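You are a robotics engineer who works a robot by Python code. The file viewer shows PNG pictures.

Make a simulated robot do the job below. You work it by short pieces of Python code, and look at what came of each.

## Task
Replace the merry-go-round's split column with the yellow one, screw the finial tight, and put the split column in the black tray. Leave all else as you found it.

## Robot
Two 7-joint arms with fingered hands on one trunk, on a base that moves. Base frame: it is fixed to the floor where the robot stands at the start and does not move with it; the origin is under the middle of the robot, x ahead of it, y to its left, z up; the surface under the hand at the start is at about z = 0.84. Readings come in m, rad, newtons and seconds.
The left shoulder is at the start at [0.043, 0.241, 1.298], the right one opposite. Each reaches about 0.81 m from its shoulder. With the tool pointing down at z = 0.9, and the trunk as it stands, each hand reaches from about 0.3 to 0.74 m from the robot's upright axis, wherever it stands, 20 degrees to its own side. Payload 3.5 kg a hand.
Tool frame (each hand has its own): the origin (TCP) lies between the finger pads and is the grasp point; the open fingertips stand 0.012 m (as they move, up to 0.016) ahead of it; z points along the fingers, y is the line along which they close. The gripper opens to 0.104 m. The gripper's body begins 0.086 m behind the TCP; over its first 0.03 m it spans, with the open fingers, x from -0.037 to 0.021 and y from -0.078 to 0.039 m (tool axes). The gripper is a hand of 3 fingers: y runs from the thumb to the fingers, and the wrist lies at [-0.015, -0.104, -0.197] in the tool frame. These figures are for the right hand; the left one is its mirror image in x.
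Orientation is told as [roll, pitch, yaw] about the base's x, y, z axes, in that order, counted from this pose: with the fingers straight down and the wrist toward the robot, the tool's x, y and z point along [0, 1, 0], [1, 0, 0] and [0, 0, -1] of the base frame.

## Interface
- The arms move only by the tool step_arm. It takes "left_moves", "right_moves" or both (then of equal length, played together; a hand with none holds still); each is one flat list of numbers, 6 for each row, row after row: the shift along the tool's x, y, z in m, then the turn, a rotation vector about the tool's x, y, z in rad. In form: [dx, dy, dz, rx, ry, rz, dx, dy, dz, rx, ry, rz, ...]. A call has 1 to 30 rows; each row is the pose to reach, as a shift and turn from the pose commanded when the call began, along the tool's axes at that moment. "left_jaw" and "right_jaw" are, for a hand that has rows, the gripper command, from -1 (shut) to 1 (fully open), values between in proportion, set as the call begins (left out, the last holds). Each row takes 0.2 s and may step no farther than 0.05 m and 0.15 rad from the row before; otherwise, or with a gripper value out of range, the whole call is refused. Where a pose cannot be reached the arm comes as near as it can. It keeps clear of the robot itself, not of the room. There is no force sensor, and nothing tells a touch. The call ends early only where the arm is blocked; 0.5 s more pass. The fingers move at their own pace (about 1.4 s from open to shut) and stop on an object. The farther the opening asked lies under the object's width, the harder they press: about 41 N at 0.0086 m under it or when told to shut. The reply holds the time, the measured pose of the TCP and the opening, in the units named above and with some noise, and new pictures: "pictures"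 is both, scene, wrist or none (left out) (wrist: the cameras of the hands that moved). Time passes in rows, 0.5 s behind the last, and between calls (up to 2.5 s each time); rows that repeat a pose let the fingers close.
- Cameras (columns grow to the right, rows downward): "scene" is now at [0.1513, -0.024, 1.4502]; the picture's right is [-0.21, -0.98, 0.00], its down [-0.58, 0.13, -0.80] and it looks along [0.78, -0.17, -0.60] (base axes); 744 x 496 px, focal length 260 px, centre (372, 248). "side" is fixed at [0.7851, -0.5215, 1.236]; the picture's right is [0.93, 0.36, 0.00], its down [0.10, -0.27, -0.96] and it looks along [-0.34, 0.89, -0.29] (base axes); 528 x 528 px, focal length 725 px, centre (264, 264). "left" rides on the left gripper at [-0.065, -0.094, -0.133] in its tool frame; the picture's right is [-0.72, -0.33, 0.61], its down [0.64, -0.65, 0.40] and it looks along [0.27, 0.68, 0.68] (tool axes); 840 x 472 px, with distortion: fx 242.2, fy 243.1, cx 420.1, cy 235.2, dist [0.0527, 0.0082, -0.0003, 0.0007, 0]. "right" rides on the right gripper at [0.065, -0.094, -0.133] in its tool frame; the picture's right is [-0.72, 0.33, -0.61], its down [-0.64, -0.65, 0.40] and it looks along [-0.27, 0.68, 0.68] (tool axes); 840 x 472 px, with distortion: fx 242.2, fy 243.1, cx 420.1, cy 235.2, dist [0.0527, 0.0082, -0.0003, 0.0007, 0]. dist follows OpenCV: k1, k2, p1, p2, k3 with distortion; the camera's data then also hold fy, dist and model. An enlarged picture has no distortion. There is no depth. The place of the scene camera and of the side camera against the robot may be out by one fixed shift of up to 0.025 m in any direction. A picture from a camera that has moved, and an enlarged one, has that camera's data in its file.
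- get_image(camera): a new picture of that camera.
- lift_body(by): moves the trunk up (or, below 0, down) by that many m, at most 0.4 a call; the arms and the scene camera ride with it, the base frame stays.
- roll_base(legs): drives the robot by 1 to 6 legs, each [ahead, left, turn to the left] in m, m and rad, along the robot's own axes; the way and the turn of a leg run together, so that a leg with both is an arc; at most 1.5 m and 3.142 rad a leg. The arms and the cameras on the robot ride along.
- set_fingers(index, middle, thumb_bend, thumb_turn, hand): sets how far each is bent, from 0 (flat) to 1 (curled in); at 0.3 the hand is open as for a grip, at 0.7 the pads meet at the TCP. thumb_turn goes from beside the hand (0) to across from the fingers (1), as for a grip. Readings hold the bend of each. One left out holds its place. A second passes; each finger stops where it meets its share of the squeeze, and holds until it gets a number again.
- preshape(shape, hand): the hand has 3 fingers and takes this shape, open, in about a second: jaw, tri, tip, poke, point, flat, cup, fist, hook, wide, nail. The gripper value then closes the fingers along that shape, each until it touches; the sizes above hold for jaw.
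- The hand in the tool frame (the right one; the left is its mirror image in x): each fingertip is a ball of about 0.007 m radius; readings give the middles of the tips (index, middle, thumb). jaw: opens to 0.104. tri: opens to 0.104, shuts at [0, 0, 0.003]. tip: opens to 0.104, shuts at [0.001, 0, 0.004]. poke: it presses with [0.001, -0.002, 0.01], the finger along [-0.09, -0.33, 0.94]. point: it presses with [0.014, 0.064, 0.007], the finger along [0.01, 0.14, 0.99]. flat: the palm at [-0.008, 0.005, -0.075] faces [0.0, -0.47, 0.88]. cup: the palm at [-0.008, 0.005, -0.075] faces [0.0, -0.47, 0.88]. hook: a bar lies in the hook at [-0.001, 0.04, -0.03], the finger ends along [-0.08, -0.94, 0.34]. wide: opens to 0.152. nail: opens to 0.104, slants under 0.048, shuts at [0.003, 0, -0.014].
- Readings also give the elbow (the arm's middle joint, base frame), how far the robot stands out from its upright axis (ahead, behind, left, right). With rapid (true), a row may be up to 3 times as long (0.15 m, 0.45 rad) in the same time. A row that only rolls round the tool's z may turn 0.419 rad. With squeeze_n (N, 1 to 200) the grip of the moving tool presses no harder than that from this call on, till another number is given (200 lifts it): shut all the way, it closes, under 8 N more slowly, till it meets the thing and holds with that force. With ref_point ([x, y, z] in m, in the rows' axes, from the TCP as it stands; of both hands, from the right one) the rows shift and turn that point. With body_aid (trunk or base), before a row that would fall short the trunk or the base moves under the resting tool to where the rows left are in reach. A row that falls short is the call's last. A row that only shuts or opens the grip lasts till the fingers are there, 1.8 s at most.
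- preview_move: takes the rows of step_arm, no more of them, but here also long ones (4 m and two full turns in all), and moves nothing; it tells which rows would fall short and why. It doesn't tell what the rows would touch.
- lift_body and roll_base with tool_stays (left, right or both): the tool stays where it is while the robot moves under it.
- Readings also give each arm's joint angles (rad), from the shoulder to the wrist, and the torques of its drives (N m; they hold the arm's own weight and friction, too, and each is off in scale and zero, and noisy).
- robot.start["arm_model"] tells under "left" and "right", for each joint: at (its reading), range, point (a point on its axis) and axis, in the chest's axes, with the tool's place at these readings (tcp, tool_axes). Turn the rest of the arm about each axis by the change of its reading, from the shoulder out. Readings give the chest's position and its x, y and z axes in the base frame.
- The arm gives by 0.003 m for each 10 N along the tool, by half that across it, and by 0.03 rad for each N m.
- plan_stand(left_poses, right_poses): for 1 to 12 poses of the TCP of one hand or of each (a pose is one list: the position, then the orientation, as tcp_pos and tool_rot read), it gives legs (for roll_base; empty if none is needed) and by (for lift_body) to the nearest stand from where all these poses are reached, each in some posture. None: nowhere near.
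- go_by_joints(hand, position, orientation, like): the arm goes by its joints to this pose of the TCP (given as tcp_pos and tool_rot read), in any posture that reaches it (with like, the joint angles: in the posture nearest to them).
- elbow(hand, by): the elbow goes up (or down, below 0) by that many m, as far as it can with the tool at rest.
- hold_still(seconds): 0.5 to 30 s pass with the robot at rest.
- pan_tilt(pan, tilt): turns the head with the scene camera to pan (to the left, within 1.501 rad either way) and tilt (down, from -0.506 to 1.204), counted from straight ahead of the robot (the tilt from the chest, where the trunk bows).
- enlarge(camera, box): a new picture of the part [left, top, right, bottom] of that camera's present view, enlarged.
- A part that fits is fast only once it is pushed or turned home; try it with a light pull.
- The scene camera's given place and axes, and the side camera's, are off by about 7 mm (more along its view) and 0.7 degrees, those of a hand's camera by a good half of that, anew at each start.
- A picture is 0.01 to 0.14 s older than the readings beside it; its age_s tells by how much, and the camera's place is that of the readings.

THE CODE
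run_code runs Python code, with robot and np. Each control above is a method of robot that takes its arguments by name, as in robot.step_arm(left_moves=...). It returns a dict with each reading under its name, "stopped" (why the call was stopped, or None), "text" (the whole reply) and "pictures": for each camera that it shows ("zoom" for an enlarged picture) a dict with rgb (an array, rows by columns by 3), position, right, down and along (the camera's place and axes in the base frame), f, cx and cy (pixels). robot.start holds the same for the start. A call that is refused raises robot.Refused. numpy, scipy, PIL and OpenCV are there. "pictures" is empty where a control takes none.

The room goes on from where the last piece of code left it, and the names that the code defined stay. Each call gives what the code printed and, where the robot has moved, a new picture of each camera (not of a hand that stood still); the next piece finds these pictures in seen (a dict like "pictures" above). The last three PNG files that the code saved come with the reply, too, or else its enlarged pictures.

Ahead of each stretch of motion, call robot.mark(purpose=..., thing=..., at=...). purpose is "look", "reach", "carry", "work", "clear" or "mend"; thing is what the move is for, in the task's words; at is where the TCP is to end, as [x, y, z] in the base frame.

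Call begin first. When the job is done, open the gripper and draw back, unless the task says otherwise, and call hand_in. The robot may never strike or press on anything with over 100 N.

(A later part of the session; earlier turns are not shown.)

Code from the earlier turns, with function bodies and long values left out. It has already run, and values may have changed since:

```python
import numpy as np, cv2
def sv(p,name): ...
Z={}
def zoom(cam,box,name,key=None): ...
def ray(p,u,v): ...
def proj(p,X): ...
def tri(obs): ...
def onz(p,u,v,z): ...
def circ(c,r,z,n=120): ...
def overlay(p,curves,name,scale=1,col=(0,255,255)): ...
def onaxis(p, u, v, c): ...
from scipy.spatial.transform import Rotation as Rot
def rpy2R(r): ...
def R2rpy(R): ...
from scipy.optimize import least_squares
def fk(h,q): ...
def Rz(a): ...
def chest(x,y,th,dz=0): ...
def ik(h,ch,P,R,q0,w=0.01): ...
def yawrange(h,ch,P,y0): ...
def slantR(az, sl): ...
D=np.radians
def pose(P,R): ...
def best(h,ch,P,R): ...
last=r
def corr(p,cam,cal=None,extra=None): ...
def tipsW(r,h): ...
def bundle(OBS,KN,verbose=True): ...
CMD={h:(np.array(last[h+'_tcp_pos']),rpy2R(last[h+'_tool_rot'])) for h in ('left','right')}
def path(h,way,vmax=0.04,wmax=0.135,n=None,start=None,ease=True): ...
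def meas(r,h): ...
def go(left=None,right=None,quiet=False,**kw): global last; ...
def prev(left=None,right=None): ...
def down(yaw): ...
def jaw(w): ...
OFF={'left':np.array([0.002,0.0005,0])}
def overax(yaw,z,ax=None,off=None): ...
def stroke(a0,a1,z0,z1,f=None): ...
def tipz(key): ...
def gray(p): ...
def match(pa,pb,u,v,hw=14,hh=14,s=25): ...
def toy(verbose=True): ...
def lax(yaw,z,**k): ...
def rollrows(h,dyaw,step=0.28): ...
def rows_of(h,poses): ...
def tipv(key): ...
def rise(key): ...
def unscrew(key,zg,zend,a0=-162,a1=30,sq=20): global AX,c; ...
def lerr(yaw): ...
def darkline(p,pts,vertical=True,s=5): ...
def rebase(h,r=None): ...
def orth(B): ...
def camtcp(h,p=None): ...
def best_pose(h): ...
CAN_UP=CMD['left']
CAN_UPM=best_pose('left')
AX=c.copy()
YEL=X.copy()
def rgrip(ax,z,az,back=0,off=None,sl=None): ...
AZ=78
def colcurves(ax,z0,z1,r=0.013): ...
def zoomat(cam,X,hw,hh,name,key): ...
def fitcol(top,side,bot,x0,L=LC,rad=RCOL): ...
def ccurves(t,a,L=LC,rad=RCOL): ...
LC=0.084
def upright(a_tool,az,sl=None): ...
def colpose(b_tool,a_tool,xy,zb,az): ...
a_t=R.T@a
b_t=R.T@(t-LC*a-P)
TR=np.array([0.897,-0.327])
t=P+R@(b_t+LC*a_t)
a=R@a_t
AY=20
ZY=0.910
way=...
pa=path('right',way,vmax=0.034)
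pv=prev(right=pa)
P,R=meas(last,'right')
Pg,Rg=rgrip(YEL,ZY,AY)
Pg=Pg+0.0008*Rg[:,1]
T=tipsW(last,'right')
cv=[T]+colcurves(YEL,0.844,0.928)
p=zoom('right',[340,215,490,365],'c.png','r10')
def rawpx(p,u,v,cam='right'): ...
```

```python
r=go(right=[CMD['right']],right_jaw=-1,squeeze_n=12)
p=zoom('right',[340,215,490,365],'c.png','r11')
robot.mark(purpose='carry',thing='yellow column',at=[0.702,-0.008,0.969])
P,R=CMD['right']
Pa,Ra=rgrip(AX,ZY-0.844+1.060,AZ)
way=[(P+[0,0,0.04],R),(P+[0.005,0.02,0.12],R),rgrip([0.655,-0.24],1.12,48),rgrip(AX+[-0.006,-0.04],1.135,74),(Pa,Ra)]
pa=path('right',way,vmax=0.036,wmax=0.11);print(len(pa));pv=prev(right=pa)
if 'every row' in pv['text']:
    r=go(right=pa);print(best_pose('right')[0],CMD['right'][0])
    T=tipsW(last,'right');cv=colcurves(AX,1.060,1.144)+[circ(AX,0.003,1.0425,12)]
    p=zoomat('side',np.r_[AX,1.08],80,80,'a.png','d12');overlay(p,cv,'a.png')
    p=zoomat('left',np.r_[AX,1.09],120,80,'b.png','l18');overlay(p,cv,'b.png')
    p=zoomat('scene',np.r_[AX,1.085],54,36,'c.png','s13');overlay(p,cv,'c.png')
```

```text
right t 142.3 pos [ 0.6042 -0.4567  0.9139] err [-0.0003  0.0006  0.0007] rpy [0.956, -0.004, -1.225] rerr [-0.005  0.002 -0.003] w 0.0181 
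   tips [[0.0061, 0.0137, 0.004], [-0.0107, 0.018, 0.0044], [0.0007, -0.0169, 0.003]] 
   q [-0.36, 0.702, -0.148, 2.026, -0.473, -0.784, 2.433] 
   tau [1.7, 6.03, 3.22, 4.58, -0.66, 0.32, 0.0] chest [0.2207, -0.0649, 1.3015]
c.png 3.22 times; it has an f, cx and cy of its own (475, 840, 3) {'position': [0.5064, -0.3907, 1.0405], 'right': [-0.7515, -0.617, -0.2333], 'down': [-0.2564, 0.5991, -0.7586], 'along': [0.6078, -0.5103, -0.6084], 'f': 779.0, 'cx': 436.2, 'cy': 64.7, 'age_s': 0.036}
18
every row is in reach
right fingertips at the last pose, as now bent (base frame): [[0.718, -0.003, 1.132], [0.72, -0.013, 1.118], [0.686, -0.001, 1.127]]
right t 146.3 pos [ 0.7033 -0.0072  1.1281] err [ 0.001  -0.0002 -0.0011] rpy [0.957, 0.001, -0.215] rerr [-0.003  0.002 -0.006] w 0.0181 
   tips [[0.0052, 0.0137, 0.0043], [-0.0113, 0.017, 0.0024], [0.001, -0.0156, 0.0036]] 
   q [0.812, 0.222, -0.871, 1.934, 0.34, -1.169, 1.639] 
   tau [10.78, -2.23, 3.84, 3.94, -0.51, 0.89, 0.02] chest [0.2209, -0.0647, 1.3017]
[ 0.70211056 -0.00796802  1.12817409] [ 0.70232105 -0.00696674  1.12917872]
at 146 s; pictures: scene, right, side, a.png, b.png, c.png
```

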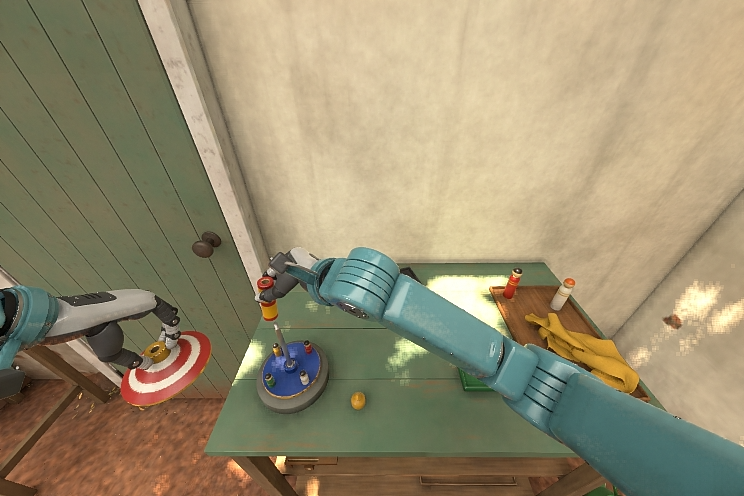

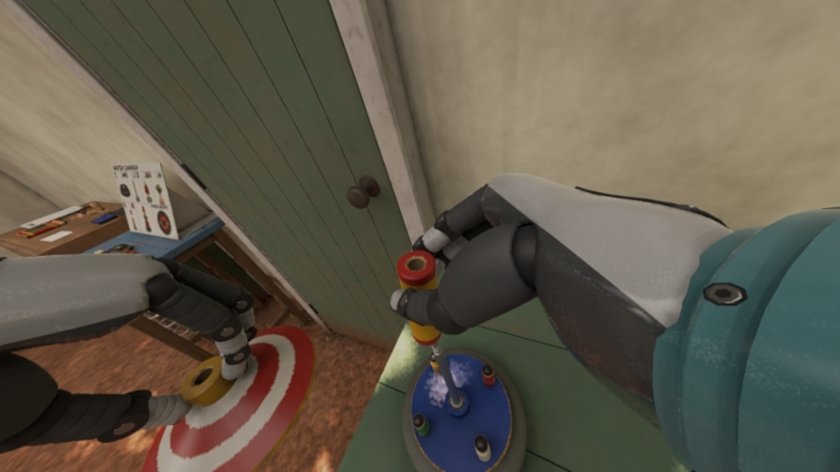

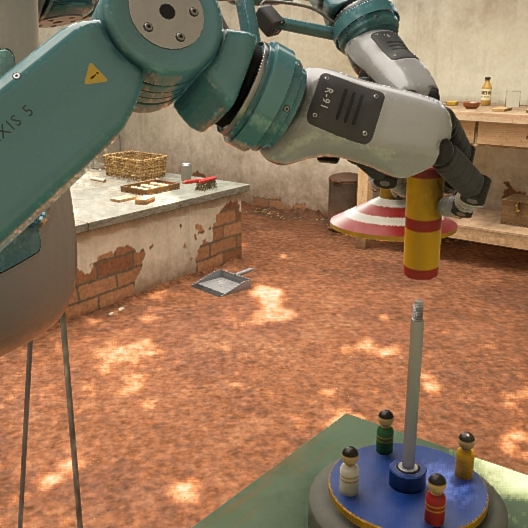

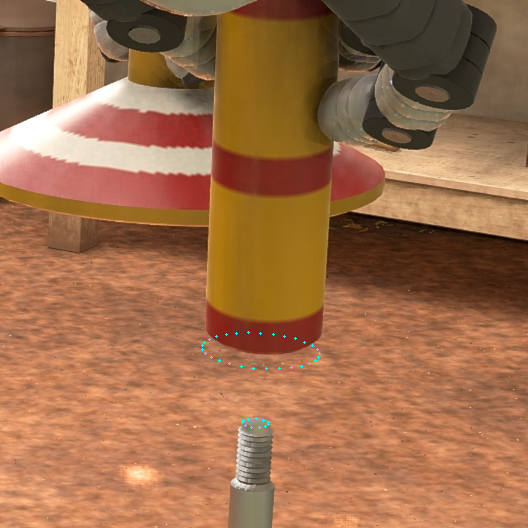

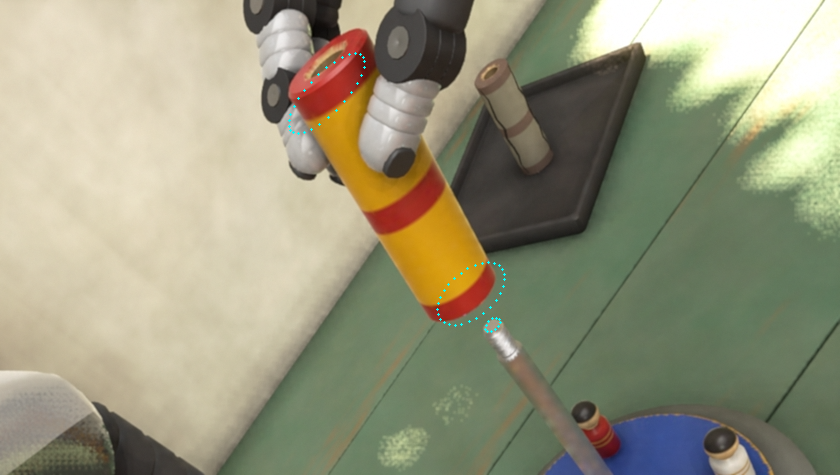

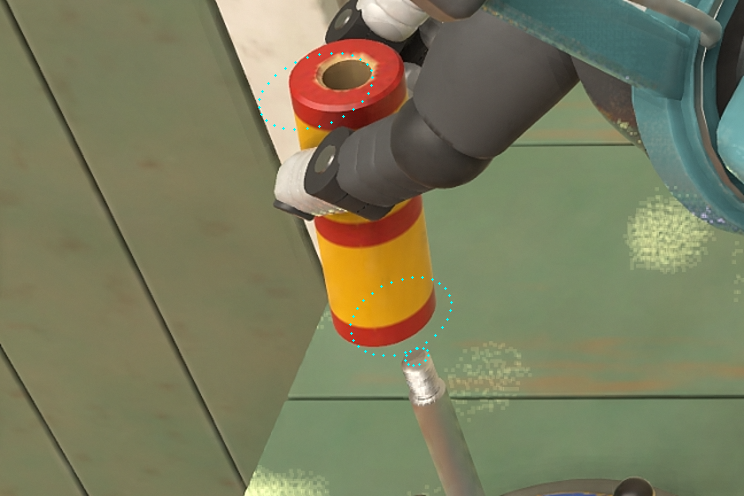

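```python
pd,pl,ps=corr(Z['d12'],'side'),corr(Z['l18'],'left'),corr(Z['s13'],'scene')
pr=corr(zoom('right',[340,215,490,365],'c.png','r12'),'right')
t,a=fitcol([(ps,347,74),(pl,329,60)],[(pd,216.5,20),(pd,206,315),(pd,339,30),(pd,323.5,315),(pl,299,112),(pl,426,311),(pl,424,143),(pl,492,272),(ps,293,105),(ps,331,318),(ps,407,95),(ps,435,290)],[(pd,263,353),(pl,468,311),(ps,385,346)],[0.70,-0.01,1.148],L=0.084)
P,R=meas(last,'right');print('in tool: top',np.round(R.T@(t-P),4),'axis',np.round(R.T@a,4))
rod=tri([(pd,255,425),(pl,494,325),(ps,416,358)]);print('rod',rod)
overlay(pd,ccurves(t,a,LC),'a.png');overlay(ps,ccurves(t,a,LC),'b.png');overlay(pr,ccurves(t,a,LC),'c.png')
```

```text
c.png 3.22 times; it has an f, cx and cy of its own (475, 840, 3) {'position': [0.5951, -0.0574, 1.258], 'right': [0.1243, -0.9649, -0.2316], 'down': [-0.6464, 0.0984, -0.7566], 'along': [0.7527, 0.2437, -0.6116], 'f': 779.0, 'cx': 436.2, 'cy': 64.7, 'age_s': 0.019}
top [ 0.7027 -0.014   1.1473] bottom [ 0.7027 -0.0028  1.064 ] lean deg (x,y) [ 0.04 -7.61] res [-0.1  0.3 -0.1 -0.2  0.  -0.3  0.1  0.2 -0.4 -0.2  0.5 -0.4 -1.  -0.7
 -0.3  0.1 -0.1  0.2  0.1 -0.5  0.4]
in tool: top [ 0.0118  0.0009 -0.0166] axis [ 0.7356  0.028  -0.6768]
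rod (array([ 0.70231049, -0.00624004,  1.04198581]), [array([-0.0001, -0.    ,  0.0001]), array([0.0002, 0.0002, 0.    ]), array([-0.    , -0.0002, -0.0001])])
at 146 s; pictures: a.png, b.png, c.png
```

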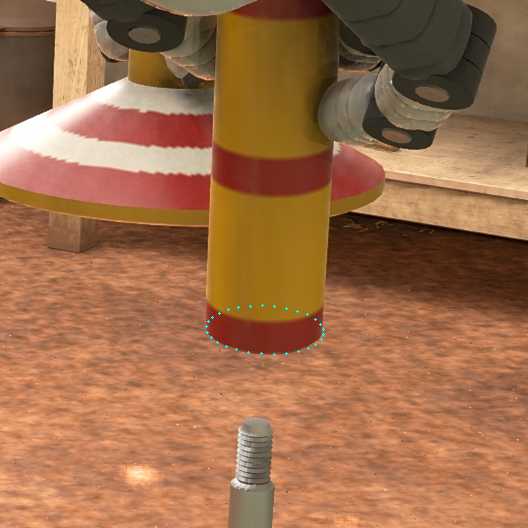

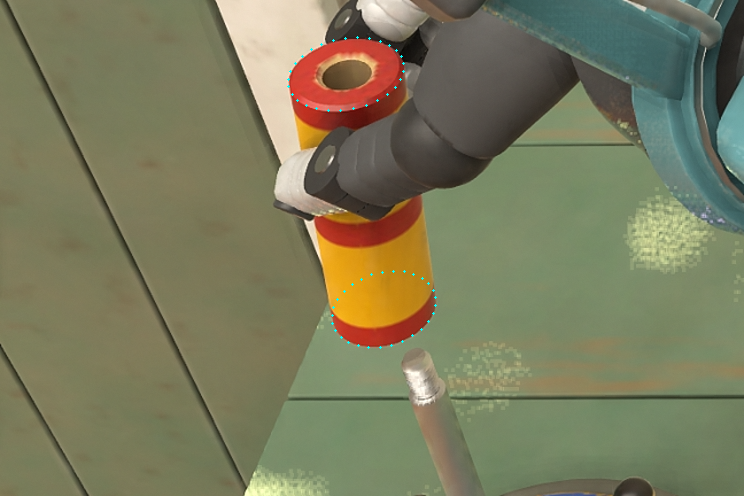

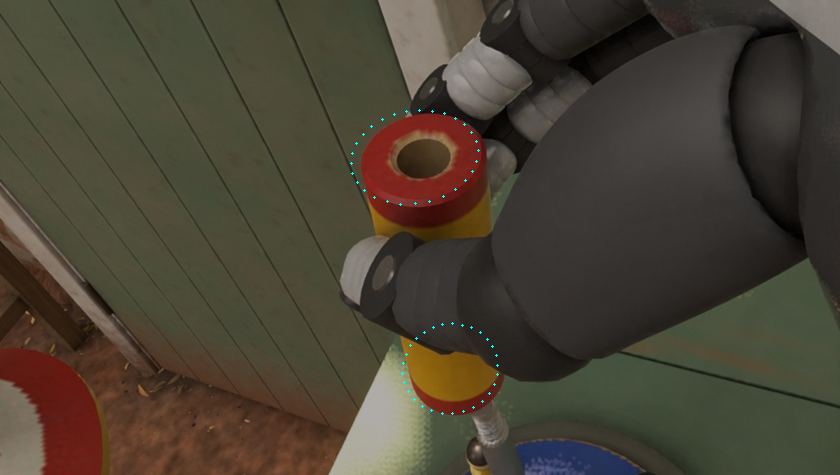

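```python
ROD=rod[0].copy()
def align(h,b,a,target,frac=1.0):
    # new commanded pose which takes point b to target and axis a to the vertical
    v=np.cross(a,[0,0,1.]);s=np.linalg.norm(v);dR=Rot.from_rotvec(frac*v/s*np.arcsin(s)).as_matrix()
    Pm=best_pose(h)[0];P,R=CMD[h]
    return P+(np.array(target)+dR@(Pm-b)-Pm),dR@R
tgt=align('right',t-LC*a,a,np.r_[ROD[:2],1.0485])
r=go(right=path('right',[tgt],n=4))
cv=colcurves(ROD,1.0485,1.0485+LC)
p=zoomat('side',np.r_[AX,1.075],70,70,'a.png','d13');overlay(p,cv,'a.png')
p=zoomat('left',np.r_[AX,1.085],100,66,'b.png','l19');overlay(p,cv,'b.png')
p=zoomat('scene',np.r_[AX,1.085],54,36,'c.png','s14');overlay(p,cv,'c.png')
```

```text
right t 147.5 pos [ 0.7017 -0.0034  1.1153] err [-0.0002 -0.0016  0.0015] rpy [0.83, -0.035, -0.207] rerr [-0.001 -0.007  0.001] w 0.0181 
   tips [[0.0052, 0.0137, 0.0043], [-0.0113, 0.017, 0.0024], [0.001, -0.0156, 0.0036]] 
   q [0.857, 0.19, -0.925, 1.904, 0.305, -1.258, 1.6] 
   tau [11.02, -2.63, 4.08, 3.58, -0.54, 0.84, 0.0] chest [0.2207, -0.0649, 1.3017]
at 147 s; pictures: scene, right, side, a.png, b.png, c.png
```

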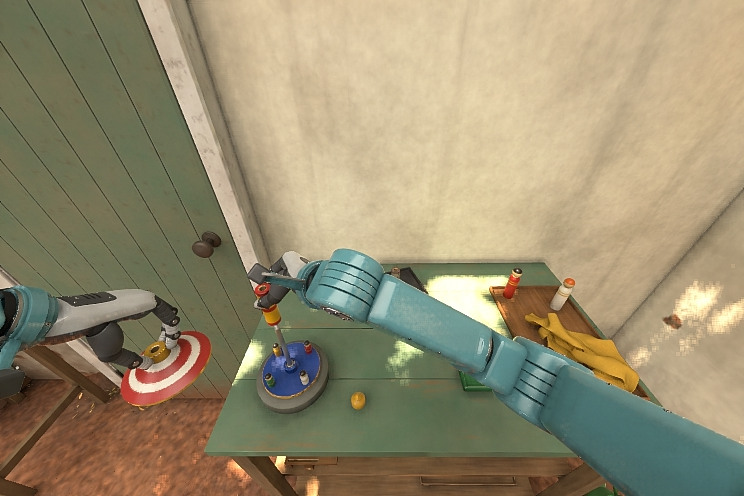

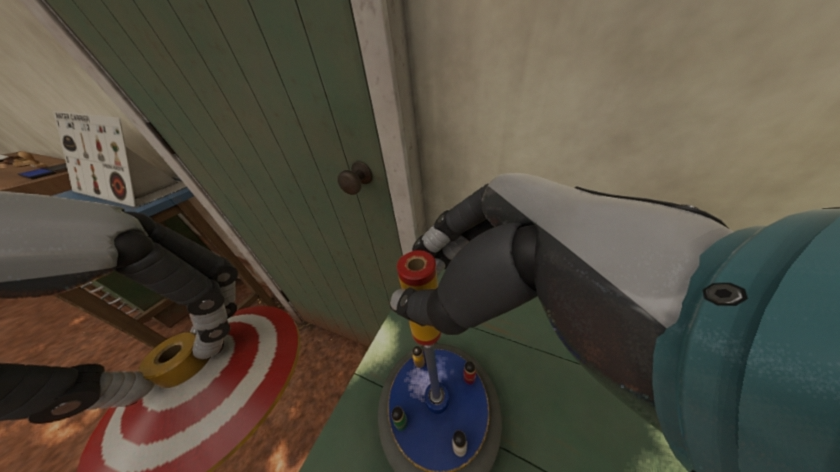

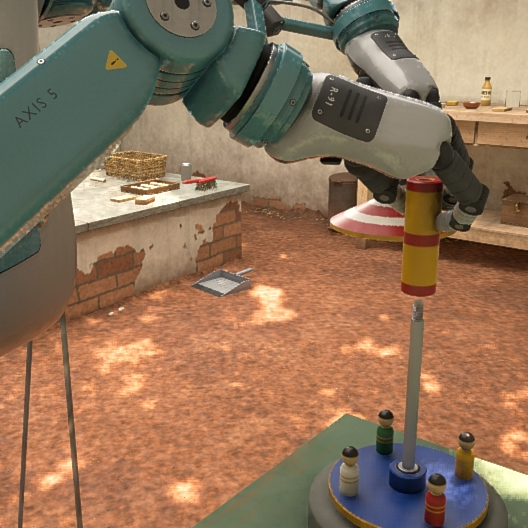

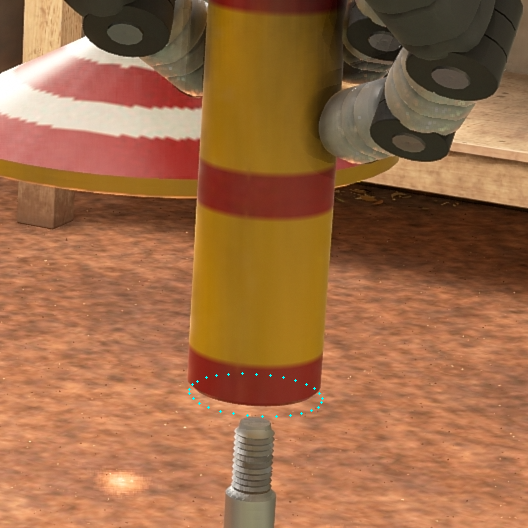

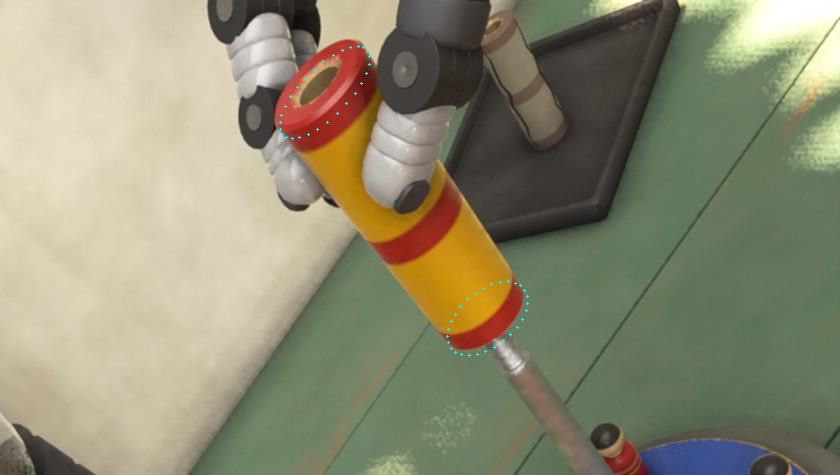

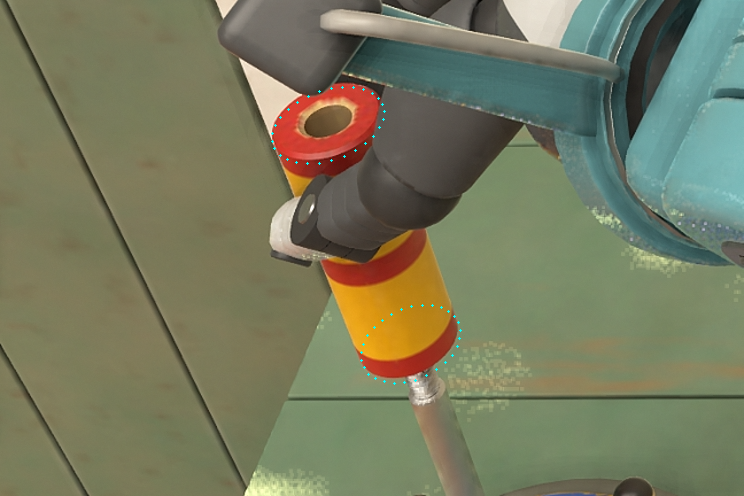

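```python
P,R=CMD['right']
r=go(right=path('right',[(P+[0,-0.0002,-0.040],R)],n=6))
cv=colcurves(ROD,1.011,1.011+LC)
p=zoomat('side',np.r_[AX,1.04],70,70,'a.png','d14');overlay(p,cv,'a.png')
p=zoomat('left',np.r_[AX,1.05],100,66,'b.png','l20');overlay(p,cv,'b.png')
toy();
```

```text
right t 149.1 pos [ 0.7019 -0.0019  1.0747] err [-0.      0.0001  0.0009] rpy [0.83, -0.033, -0.207] rerr [-0.001 -0.005  0.001] w 0.0181 
   tips [[0.0052, 0.0137, 0.0043], [-0.0113, 0.017, 0.0024], [0.001, -0.0156, 0.0036]] 
   q [0.778, 0.201, -0.953, 1.859, 0.243, -1.155, 1.595] 
   tau [10.54, -2.11, 3.78, 4.21, -0.45, 0.75, 0.04] chest [0.2207, -0.0649, 1.3017]
wh 4.02 14.23 0.97
rd 13.79 8.37 0.87
ye -1.08 2.49 0.94
toy axis [ 0.7025 -0.0063] turn deg 5.2
at 149 s; pictures: scene, right, side, a.png, b.png
```

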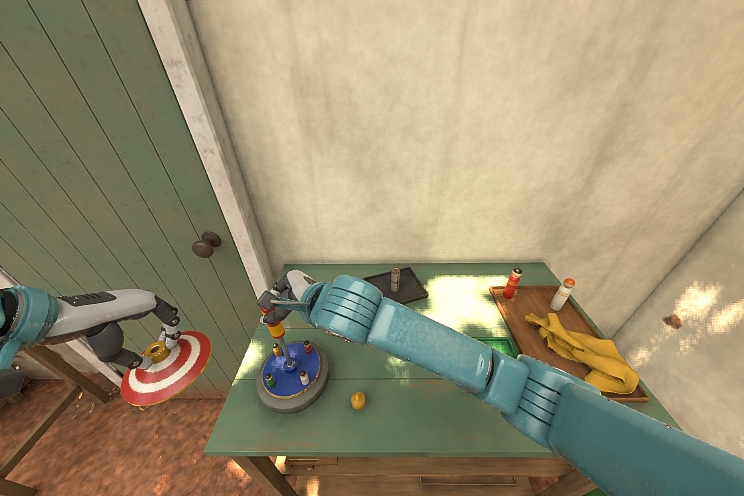

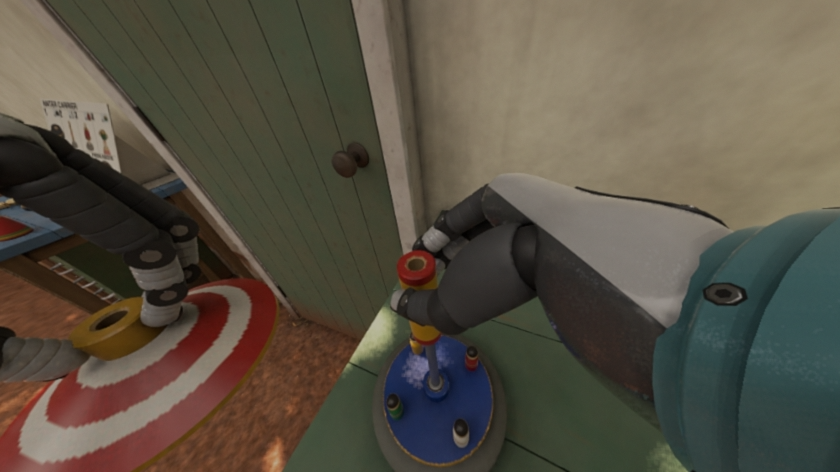

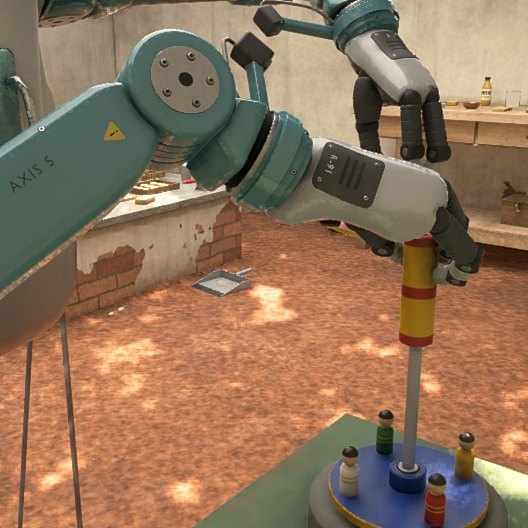

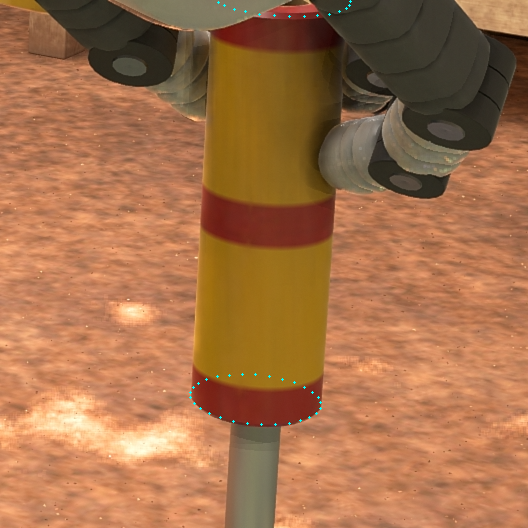

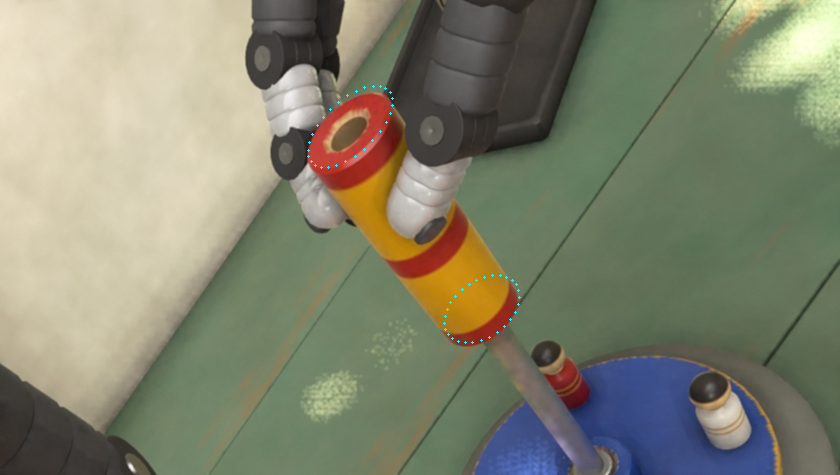

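```python
P,R=CMD['right']
r=go(right=path('right',[(P+[-0.0008,-0.0006,-0.098],R),(P+[-0.0009,-0.0007,-0.1118],R)],vmax=0.015))
p=zoom('side',[350,400,470,520],'a.png','ycol_bot')
p=zoomat('left',np.r_[AX,0.97],80,54,'b.png','l21');overlay(p,colcurves(ROD,0.9005,0.9845),'b.png')
toy();
```

```text
right t 151.2 pos [ 0.7011 -0.0019  0.965 ] err [0.0001 0.0008 0.003 ] rpy [0.836, -0.036, -0.207] rerr [ 0.004 -0.009  0.001] w 0.0169 
   tips [[0.0069, 0.013, 0.0038], [-0.0113, 0.017, 0.0024], [0.001, -0.0156, 0.0036]] 
   q [0.623, 0.215, -1.025, 1.649, 0.082, -0.836, 1.634] 
   tau [6.73, -1.25, 1.76, 3.2, 0.01, 0.06, -0.09] chest [0.2207, -0.0654, 1.3024]
a.png 4.40 times; it has an f, cx and cy of its own (528, 528, 3) {'position': [0.7851, -0.5215, 1.236], 'right': [0.934, 0.3573, 0.0], 'down': [0.1048, -0.274, -0.956], 'along': [-0.3416, 0.8929, -0.2934], 'f': 3191.5, 'cx': -378.4, 'cy': -598.4, 'age_s': 0.033}
wh 4.08 14.22 0.96
rd 13.66 8.31 0.88
ye -1.13 2.49 0.95
toy axis [ 0.7024 -0.0063] turn deg 5.2
at 151 s; pictures: scene, right, side, a.png, b.png
```

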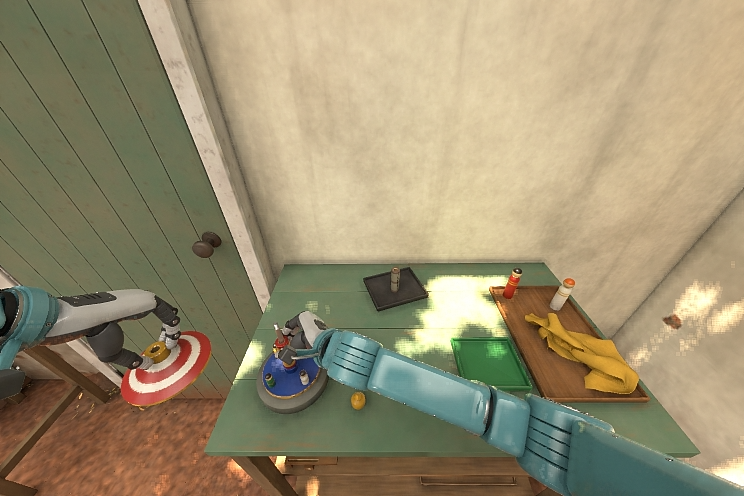

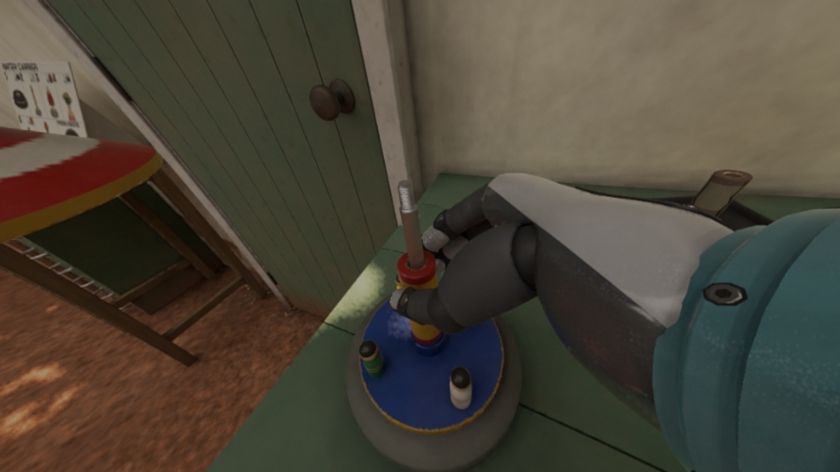

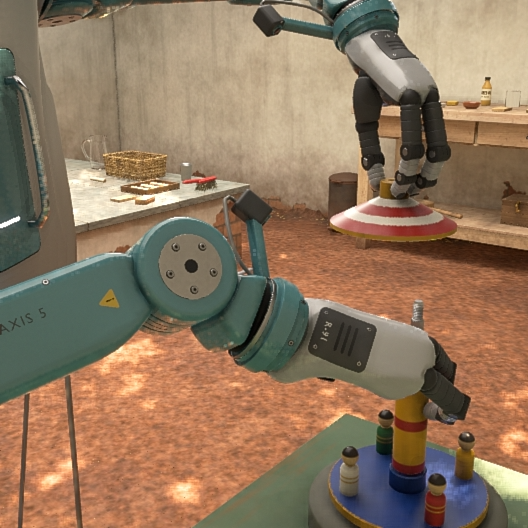

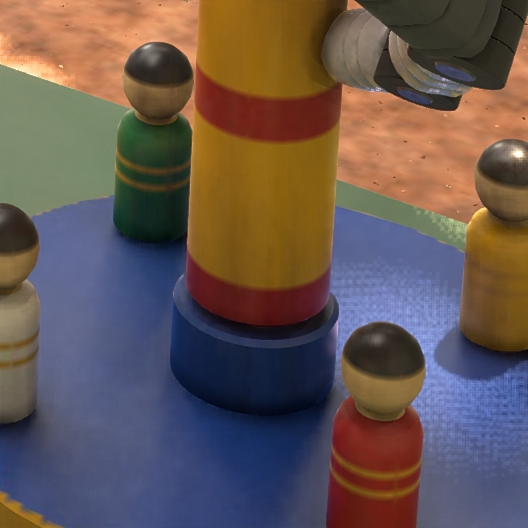

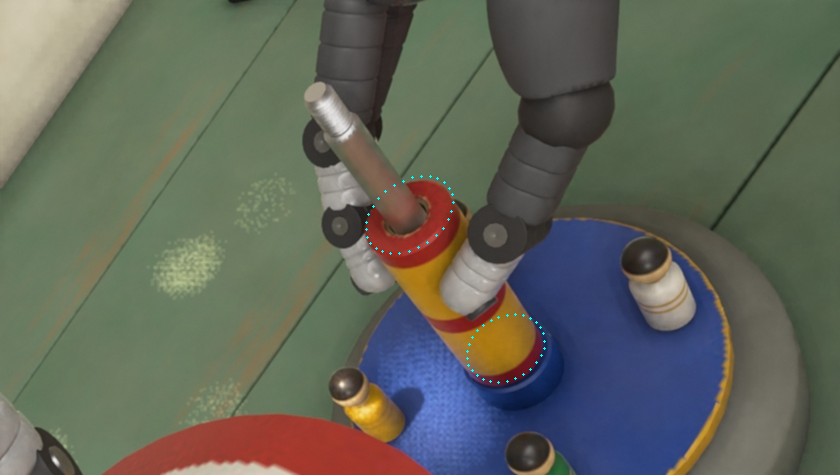

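```python
robot.mark(purpose='clear',thing='yellow column',at=[0.63,-0.31,1.05])
r=go(right=[CMD['right']],right_jaw=jaw(0.056),quiet=True)
P,R=CMD['right']
pr_=path('right',[(P-0.03*R[:,2]+[-0.002,-0.008,0],R),(P-0.075*R[:,2]+[-0.01,-0.04,0],R),([0.63,-0.31,1.05],slantR(D(62),D(48)))],vmax=0.034)
Pu,Ru=CAN_UP
pl_=[CMD['left']]*4+path('left',[(Pu+[-0.01,0.03,0.004],Ru),(Pu,Ru)],vmax=0.028)
N=max(len(pl_),len(pr_));print(len(pl_),len(pr_))
pv=prev(left=pl_+[pl_[-1]]*(N-len(pl_)),right=pr_+[pr_[-1]]*(N-len(pr_)))
if 'every row' in pv['text']:
    robot.mark(purpose='carry',thing='canopy',at=[0.701,-0.008,1.028])
    r=go(left=pl_,right=pr_)
    print(best_pose('left')[0],CAN_UPM[0])
    p=zoom('side',[330,200,520,390],'a.png','can_up2')
    p=zoomat('scene',np.r_[AX,1.06],60,40,'b.png','s15')
    p=zoom('left',[351,207,561,397],'c.png','l22')
```

```text
11 11
every row is in reach
left fingertips at the last pose, as now bent (base frame): [[0.71, -0.022, 1.098], [0.721, -0.01, 1.098], [0.686, 0.002, 1.098]]
right fingertips at the last pose, as now bent (base frame): [[0.664, -0.319, 1.052], [0.659, -0.33, 1.039], [0.6, -0.291, 1.048]]
left t 155.5 pos [ 0.7018 -0.0081  1.102 ] err [ 0.0027 -0.0019  0.0031] rpy [-0.001, -0.001, -0.609] rerr [-0.001 -0.     0.002] w 0.0203 
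   tips [[-0.0056, 0.0156, 0.003], [0.0109, 0.0183, 0.0033], [0.0, -0.0169, 0.0027]] 
   q [1.812, 0.651, -1.794, 1.895, 1.189, -0.939, 0.857] 
   tau [12.66, -0.28, 6.88, -0.98, -0.46, 0.53, 0.05] chest [0.2209, -0.0653, 1.3026]
right t 155.5 pos [ 0.6312 -0.3102  1.0502] err [ 0.0012 -0.0002  0.0002] rpy [0.838, -0.006, -0.485] rerr [-0.003 -0.005  0.004] w 0.0541 
   tips [[0.0063, 0.0341, 0.0043], [-0.0107, 0.0347, 0.0034], [-0.0004, -0.0365, 0.0033]] 
   q [0.244, 1.229, -0.557, 2.318, 0.38, -0.735, 1.934] 
   tau [4.99, 7.57, 5.0, 2.4, -0.52, 0.58, 0.0] chest [0.2209, -0.0653, 1.3026]
[ 0.7012866  -0.00660418  1.1024282 ] [ 0.70151416 -0.00813666  1.10113086]
a.png 2.78 times; it has an f, cx and cy of its own (528, 528, 3) {'position': [0.7851, -0.5215, 1.236], 'right': [0.934, 0.3573, 0.0], 'down': [0.1048, -0.274, -0.956], 'along': [-0.3416, 0.8929, -0.2934], 'f': 2015.7, 'cx': -183.4, 'cy': 177.9, 'age_s': 0.033}
c.png 2.56 times; it has an f, cx and cy of its own (475, 840, 3) {'position': [0.5869, -0.0056, 1.2351], 'right': [-0.6783, -0.4035, -0.6142], 'down': [-0.1681, 0.8988, -0.4048], 'along': [0.7153, -0.1713, -0.6775], 'f': 620.0, 'cx': 331.2, 'cy': 71.7, 'age_s': 0.016}
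at 155 s; pictures: scene, right, left, side, a.png, b.png, c.png
```

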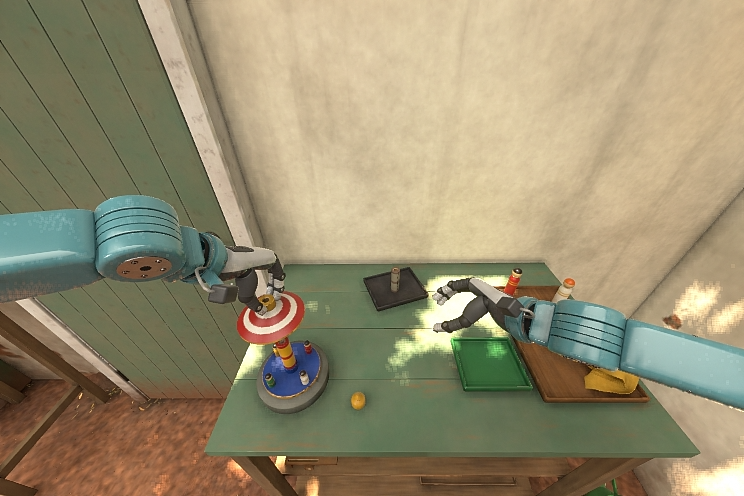

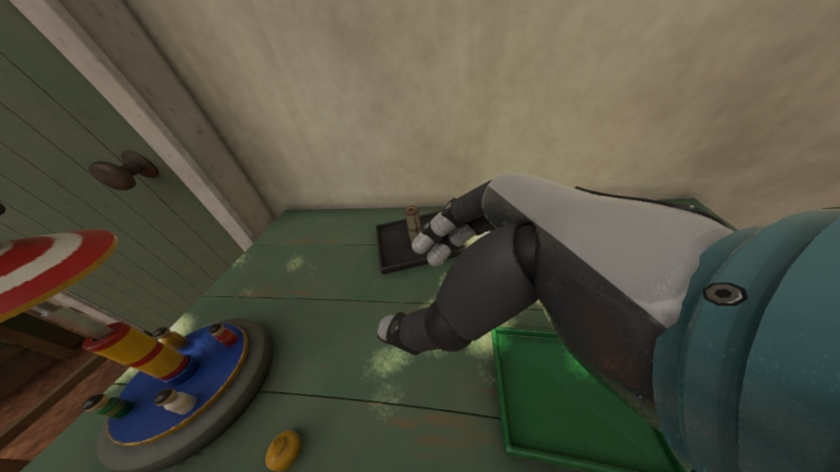

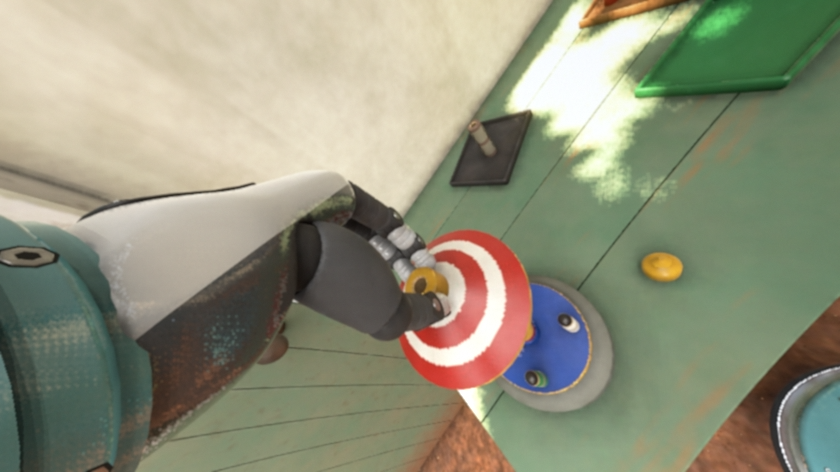

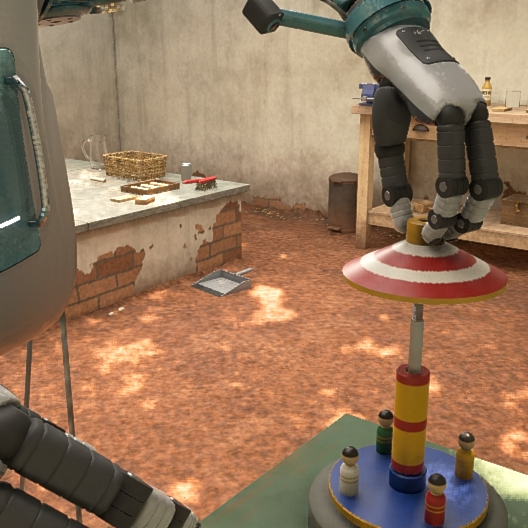

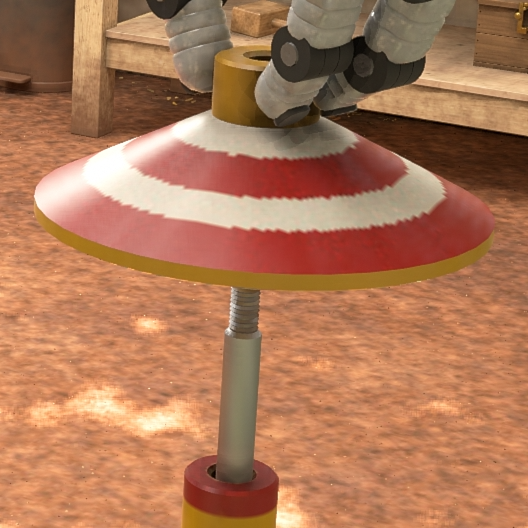

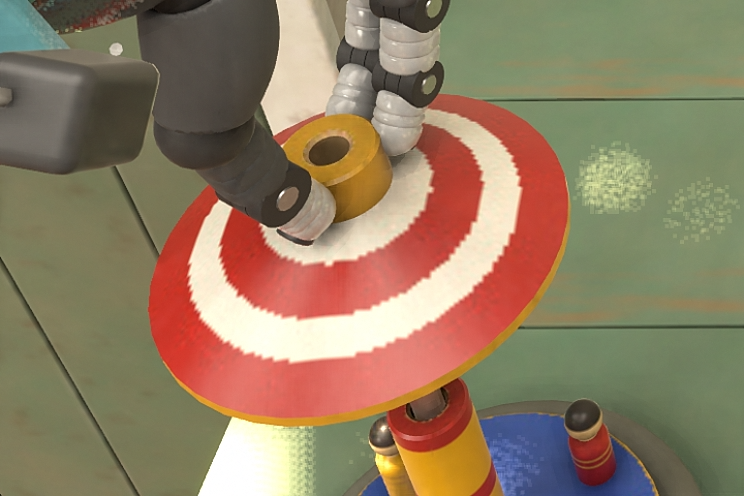

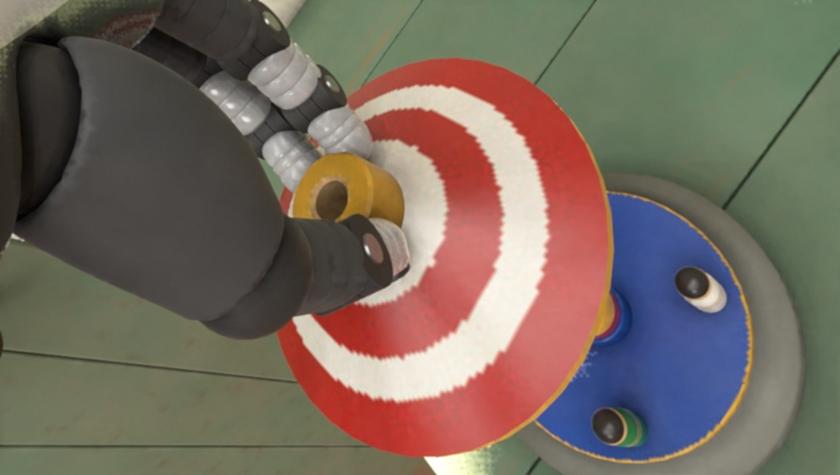

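```python
from scipy.ndimage import map_coordinates
def redness(p):
    im=np.asarray(p['rgb']).astype(np.float32);im=cv2.GaussianBlur(im,(0,0),0.8)
    return ((im[...,0]-im[...,1])-1.0*np.maximum(im[...,1]-im[...,2],0))/(im[...,0]+10)
def ring(c,a,r,n=90):
    e=np.cross(a,[1,0,0]);e/=np.linalg.norm(e);g=np.cross(a,e);th=np.linspace(0,2*np.pi,n,endpoint=False)
    return c+r*(np.outer(np.cos(th),e)+np.outer(np.sin(th),g))
def rimpts(p,c,a,near_only=False,s=14):
    X=ring(c,a,0.0602);uv=proj(p,X);m=redness(p);out=[]
    for i in range(len(X)):
        if near_only and (X[i]-c)@(p['position']-c)<0.1*0.06*np.linalg.norm(p['position']-c): continue
        tg=uv[(i+1)%len(X)]-uv[i-1];nrm=np.array([tg[1],-tg[0]]);nrm/=np.linalg.norm(nrm)
        if nrm@(uv[i]-uv.mean(0))<0:nrm=-nrm
        ss=np.arange(-s,s,0.5);q=uv[i]+np.outer(ss,nrm)
        if q.min()<1 or q[:,0].max()>m.shape[1]-2 or q[:,1].max()>m.shape[0]-2: continue
        val=map_coordinates(m,[q[:,1],q[:,0]],order=1)
        if val[:6].mean()<0.25: continue
        k=np.where(val<0.5*val[:6].mean())[0]
        if len(k): out.append(q[k[0]])
    return out
HH=0.0403
def fitcan(views,holes,c0,a0=np.array([0,0,1.])):
    c,a=np.array(c0),a0
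    for it in range(3):
        obs=[(p,rimpts(p,c,a,no,s=(16,8,6)[it])) for p,no in views]
        def f(x):
            aa=np.array([x[3],x[4],1.]);aa/=np.linalg.norm(aa);res=[]
            for p,pts in obs:
                uv=proj(p,ring(x[:3],aa,0.0602,720));sc=np.linalg.norm(p['position']-x[:3])/p['f']*1000
                for q in pts:
                    d=np.linalg.norm(uv-q,axis=1);j=d.argmin();tg=uv[(j+1)%720]-uv[j-1];tg/=np.linalg.norm(tg);res.append(((q-uv[j])[0]*tg[1]-(q-uv[j])[1]*tg[0])*sc)
            for p,u,v in holes:
                o,d=ray(p,u,v);res+=list(np.cross(x[:3]+HH*aa-o,d)*1000*3)
            return np.array(res)
        s=least_squares(f,np.r_[c,a[:2]/a[2]],x_scale=[.001]*3+[.01]*2,loss='soft_l1',f_scale=0.4,diff_step=None)
        c=s.x[:3];a=np.array([s.x[3],s.x[4],1.]);a/=np.linalg.norm(a)
    print([len(o[1]) for o in obs],'rim centre',np.round(c,4),'top',np.round(c+HH*a,4),'lean',np.round(np.degrees(a[:2]),2),'rms',np.round(np.sqrt(np.mean(s.fun**2)),2));return c,a
pd,ps,pl=corr(Z['can_up2'],'side'),corr(Z['s15'],'scene'),corr(Z['l22'],'left')
cc,ca=fitcan([(pd,True),(ps,False),(pl,False)],[(ps,328,148),(pl,329,199)],[0.703,-0.005,1.065])
cv=[ring(cc,ca,0.0602),ring(cc+HH*ca,ca,0.013,30),ring(cc+HH*ca,ca,0.007,20),circ(ROD,0.003,1.042,12)]
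overlay(pd,cv,'a.png');overlay(ps,cv,'b.png');overlay(pl,cv,'c.png')
```

```text
[35, 74, 70] rim centre [ 0.7052 -0.0042  1.0646] top [ 0.7052 -0.0036  1.1049] lean [0.02 0.82] rms 0.47
at 155 s; pictures: a.png, b.png, c.png
```

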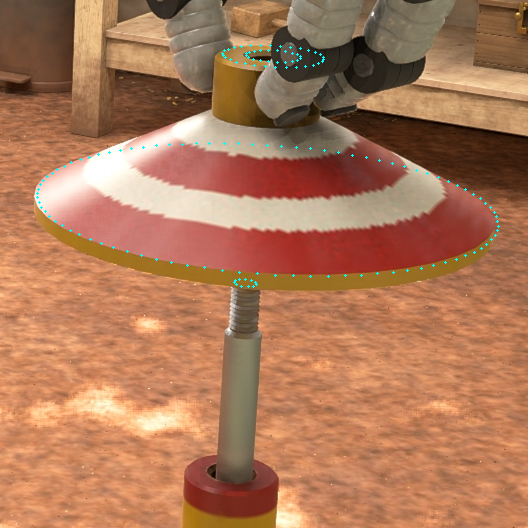

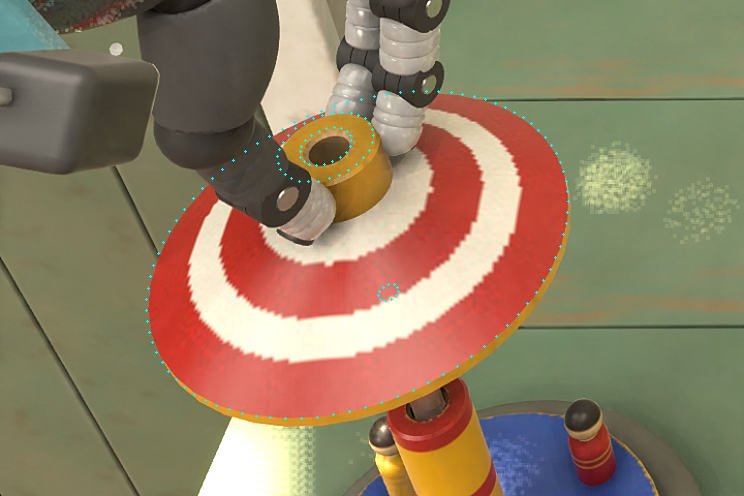

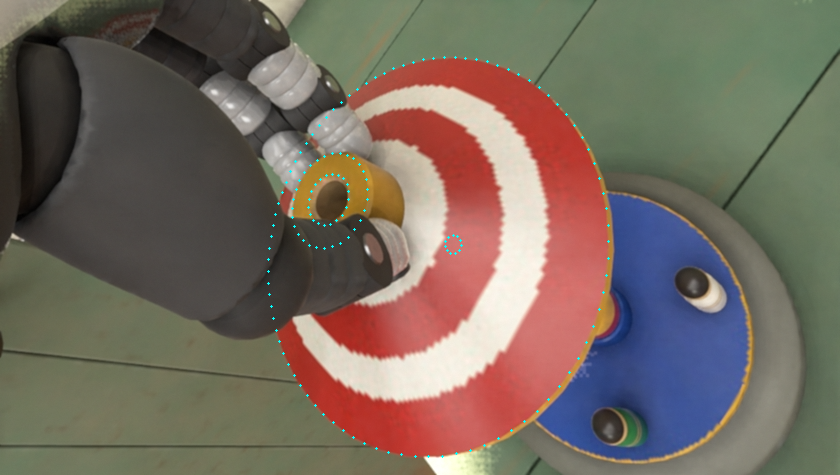

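```python
b=cc-0.006*ca+[-0.0002,0,0]
t1=align('left',b,ca,np.r_[ROD[:2],1.049])
rows=path('left',[t1,(t1[0]+[0,0,-0.028],t1[1])],n=7)
r=go(left=rows)
p=zoom('side',[330,230,520,420],'a.png','can3');ps=zoomat('scene',np.r_[AX,1.035],60,40,'b.png','s16');pl=corr(zoom('left',[351,207,561,397],'c.png','l23'),'left')
cc,ca=fitcan([(corr(p,'side'),True),(ps,False),(pl,False)],[],np.r_[ROD[:2],1.027])
toy();
```

```text
left t 157.3 pos [ 0.698  -0.0089  1.0639] err [ 0.0016 -0.0001  0.0027] rpy [0.014, 0.01, -0.61] rerr [0.003 0.001 0.001] w 0.0206 
   tips [[-0.0056, 0.0156, 0.003], [0.0109, 0.0183, 0.0033], [0.0, -0.0169, 0.0027]] 
   q [1.733, 0.628, -1.822, 1.89, 1.08, -0.918, 0.909] 
   tau [12.46, 0.55, 7.27, -0.07, -0.38, 0.44, 0.13] chest [0.2209, -0.0654, 1.3026]
a.png 2.78 times; it has an f, cx and cy of its own (528, 528, 3) {'position': [0.7851, -0.5215, 1.236], 'right': [0.934, 0.3573, 0.0], 'down': [0.1048, -0.274, -0.956], 'along': [-0.3416, 0.8929, -0.2934], 'f': 2015.7, 'cx': -183.4, 'cy': 94.5, 'age_s': 0.024}
c.png 2.56 times; it has an f, cx and cy of its own (475, 840, 3) {'position': [0.5846, -0.0105, 1.1977], 'right': [-0.6815, -0.3936, -0.617], 'down': [-0.1685, 0.9048, -0.391], 'along': [0.7122, -0.1625, -0.683], 'f': 620.0, 'cx': 331.2, 'cy': 71.7, 'age_s': 0.04}
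[38, 73, 69] rim centre [ 0.7028 -0.006   1.0263] top [ 0.7023 -0.0066  1.0666] lean [-0.77 -0.87] rms 0.45
wh 4.09 14.22 0.98
rd 13.66 8.32 0.9
ye -1.04 2.51 0.95
toy axis [ 0.7025 -0.0063] turn deg 5.2
at 157 s; pictures: scene, left, side, a.png, b.png, c.png
```

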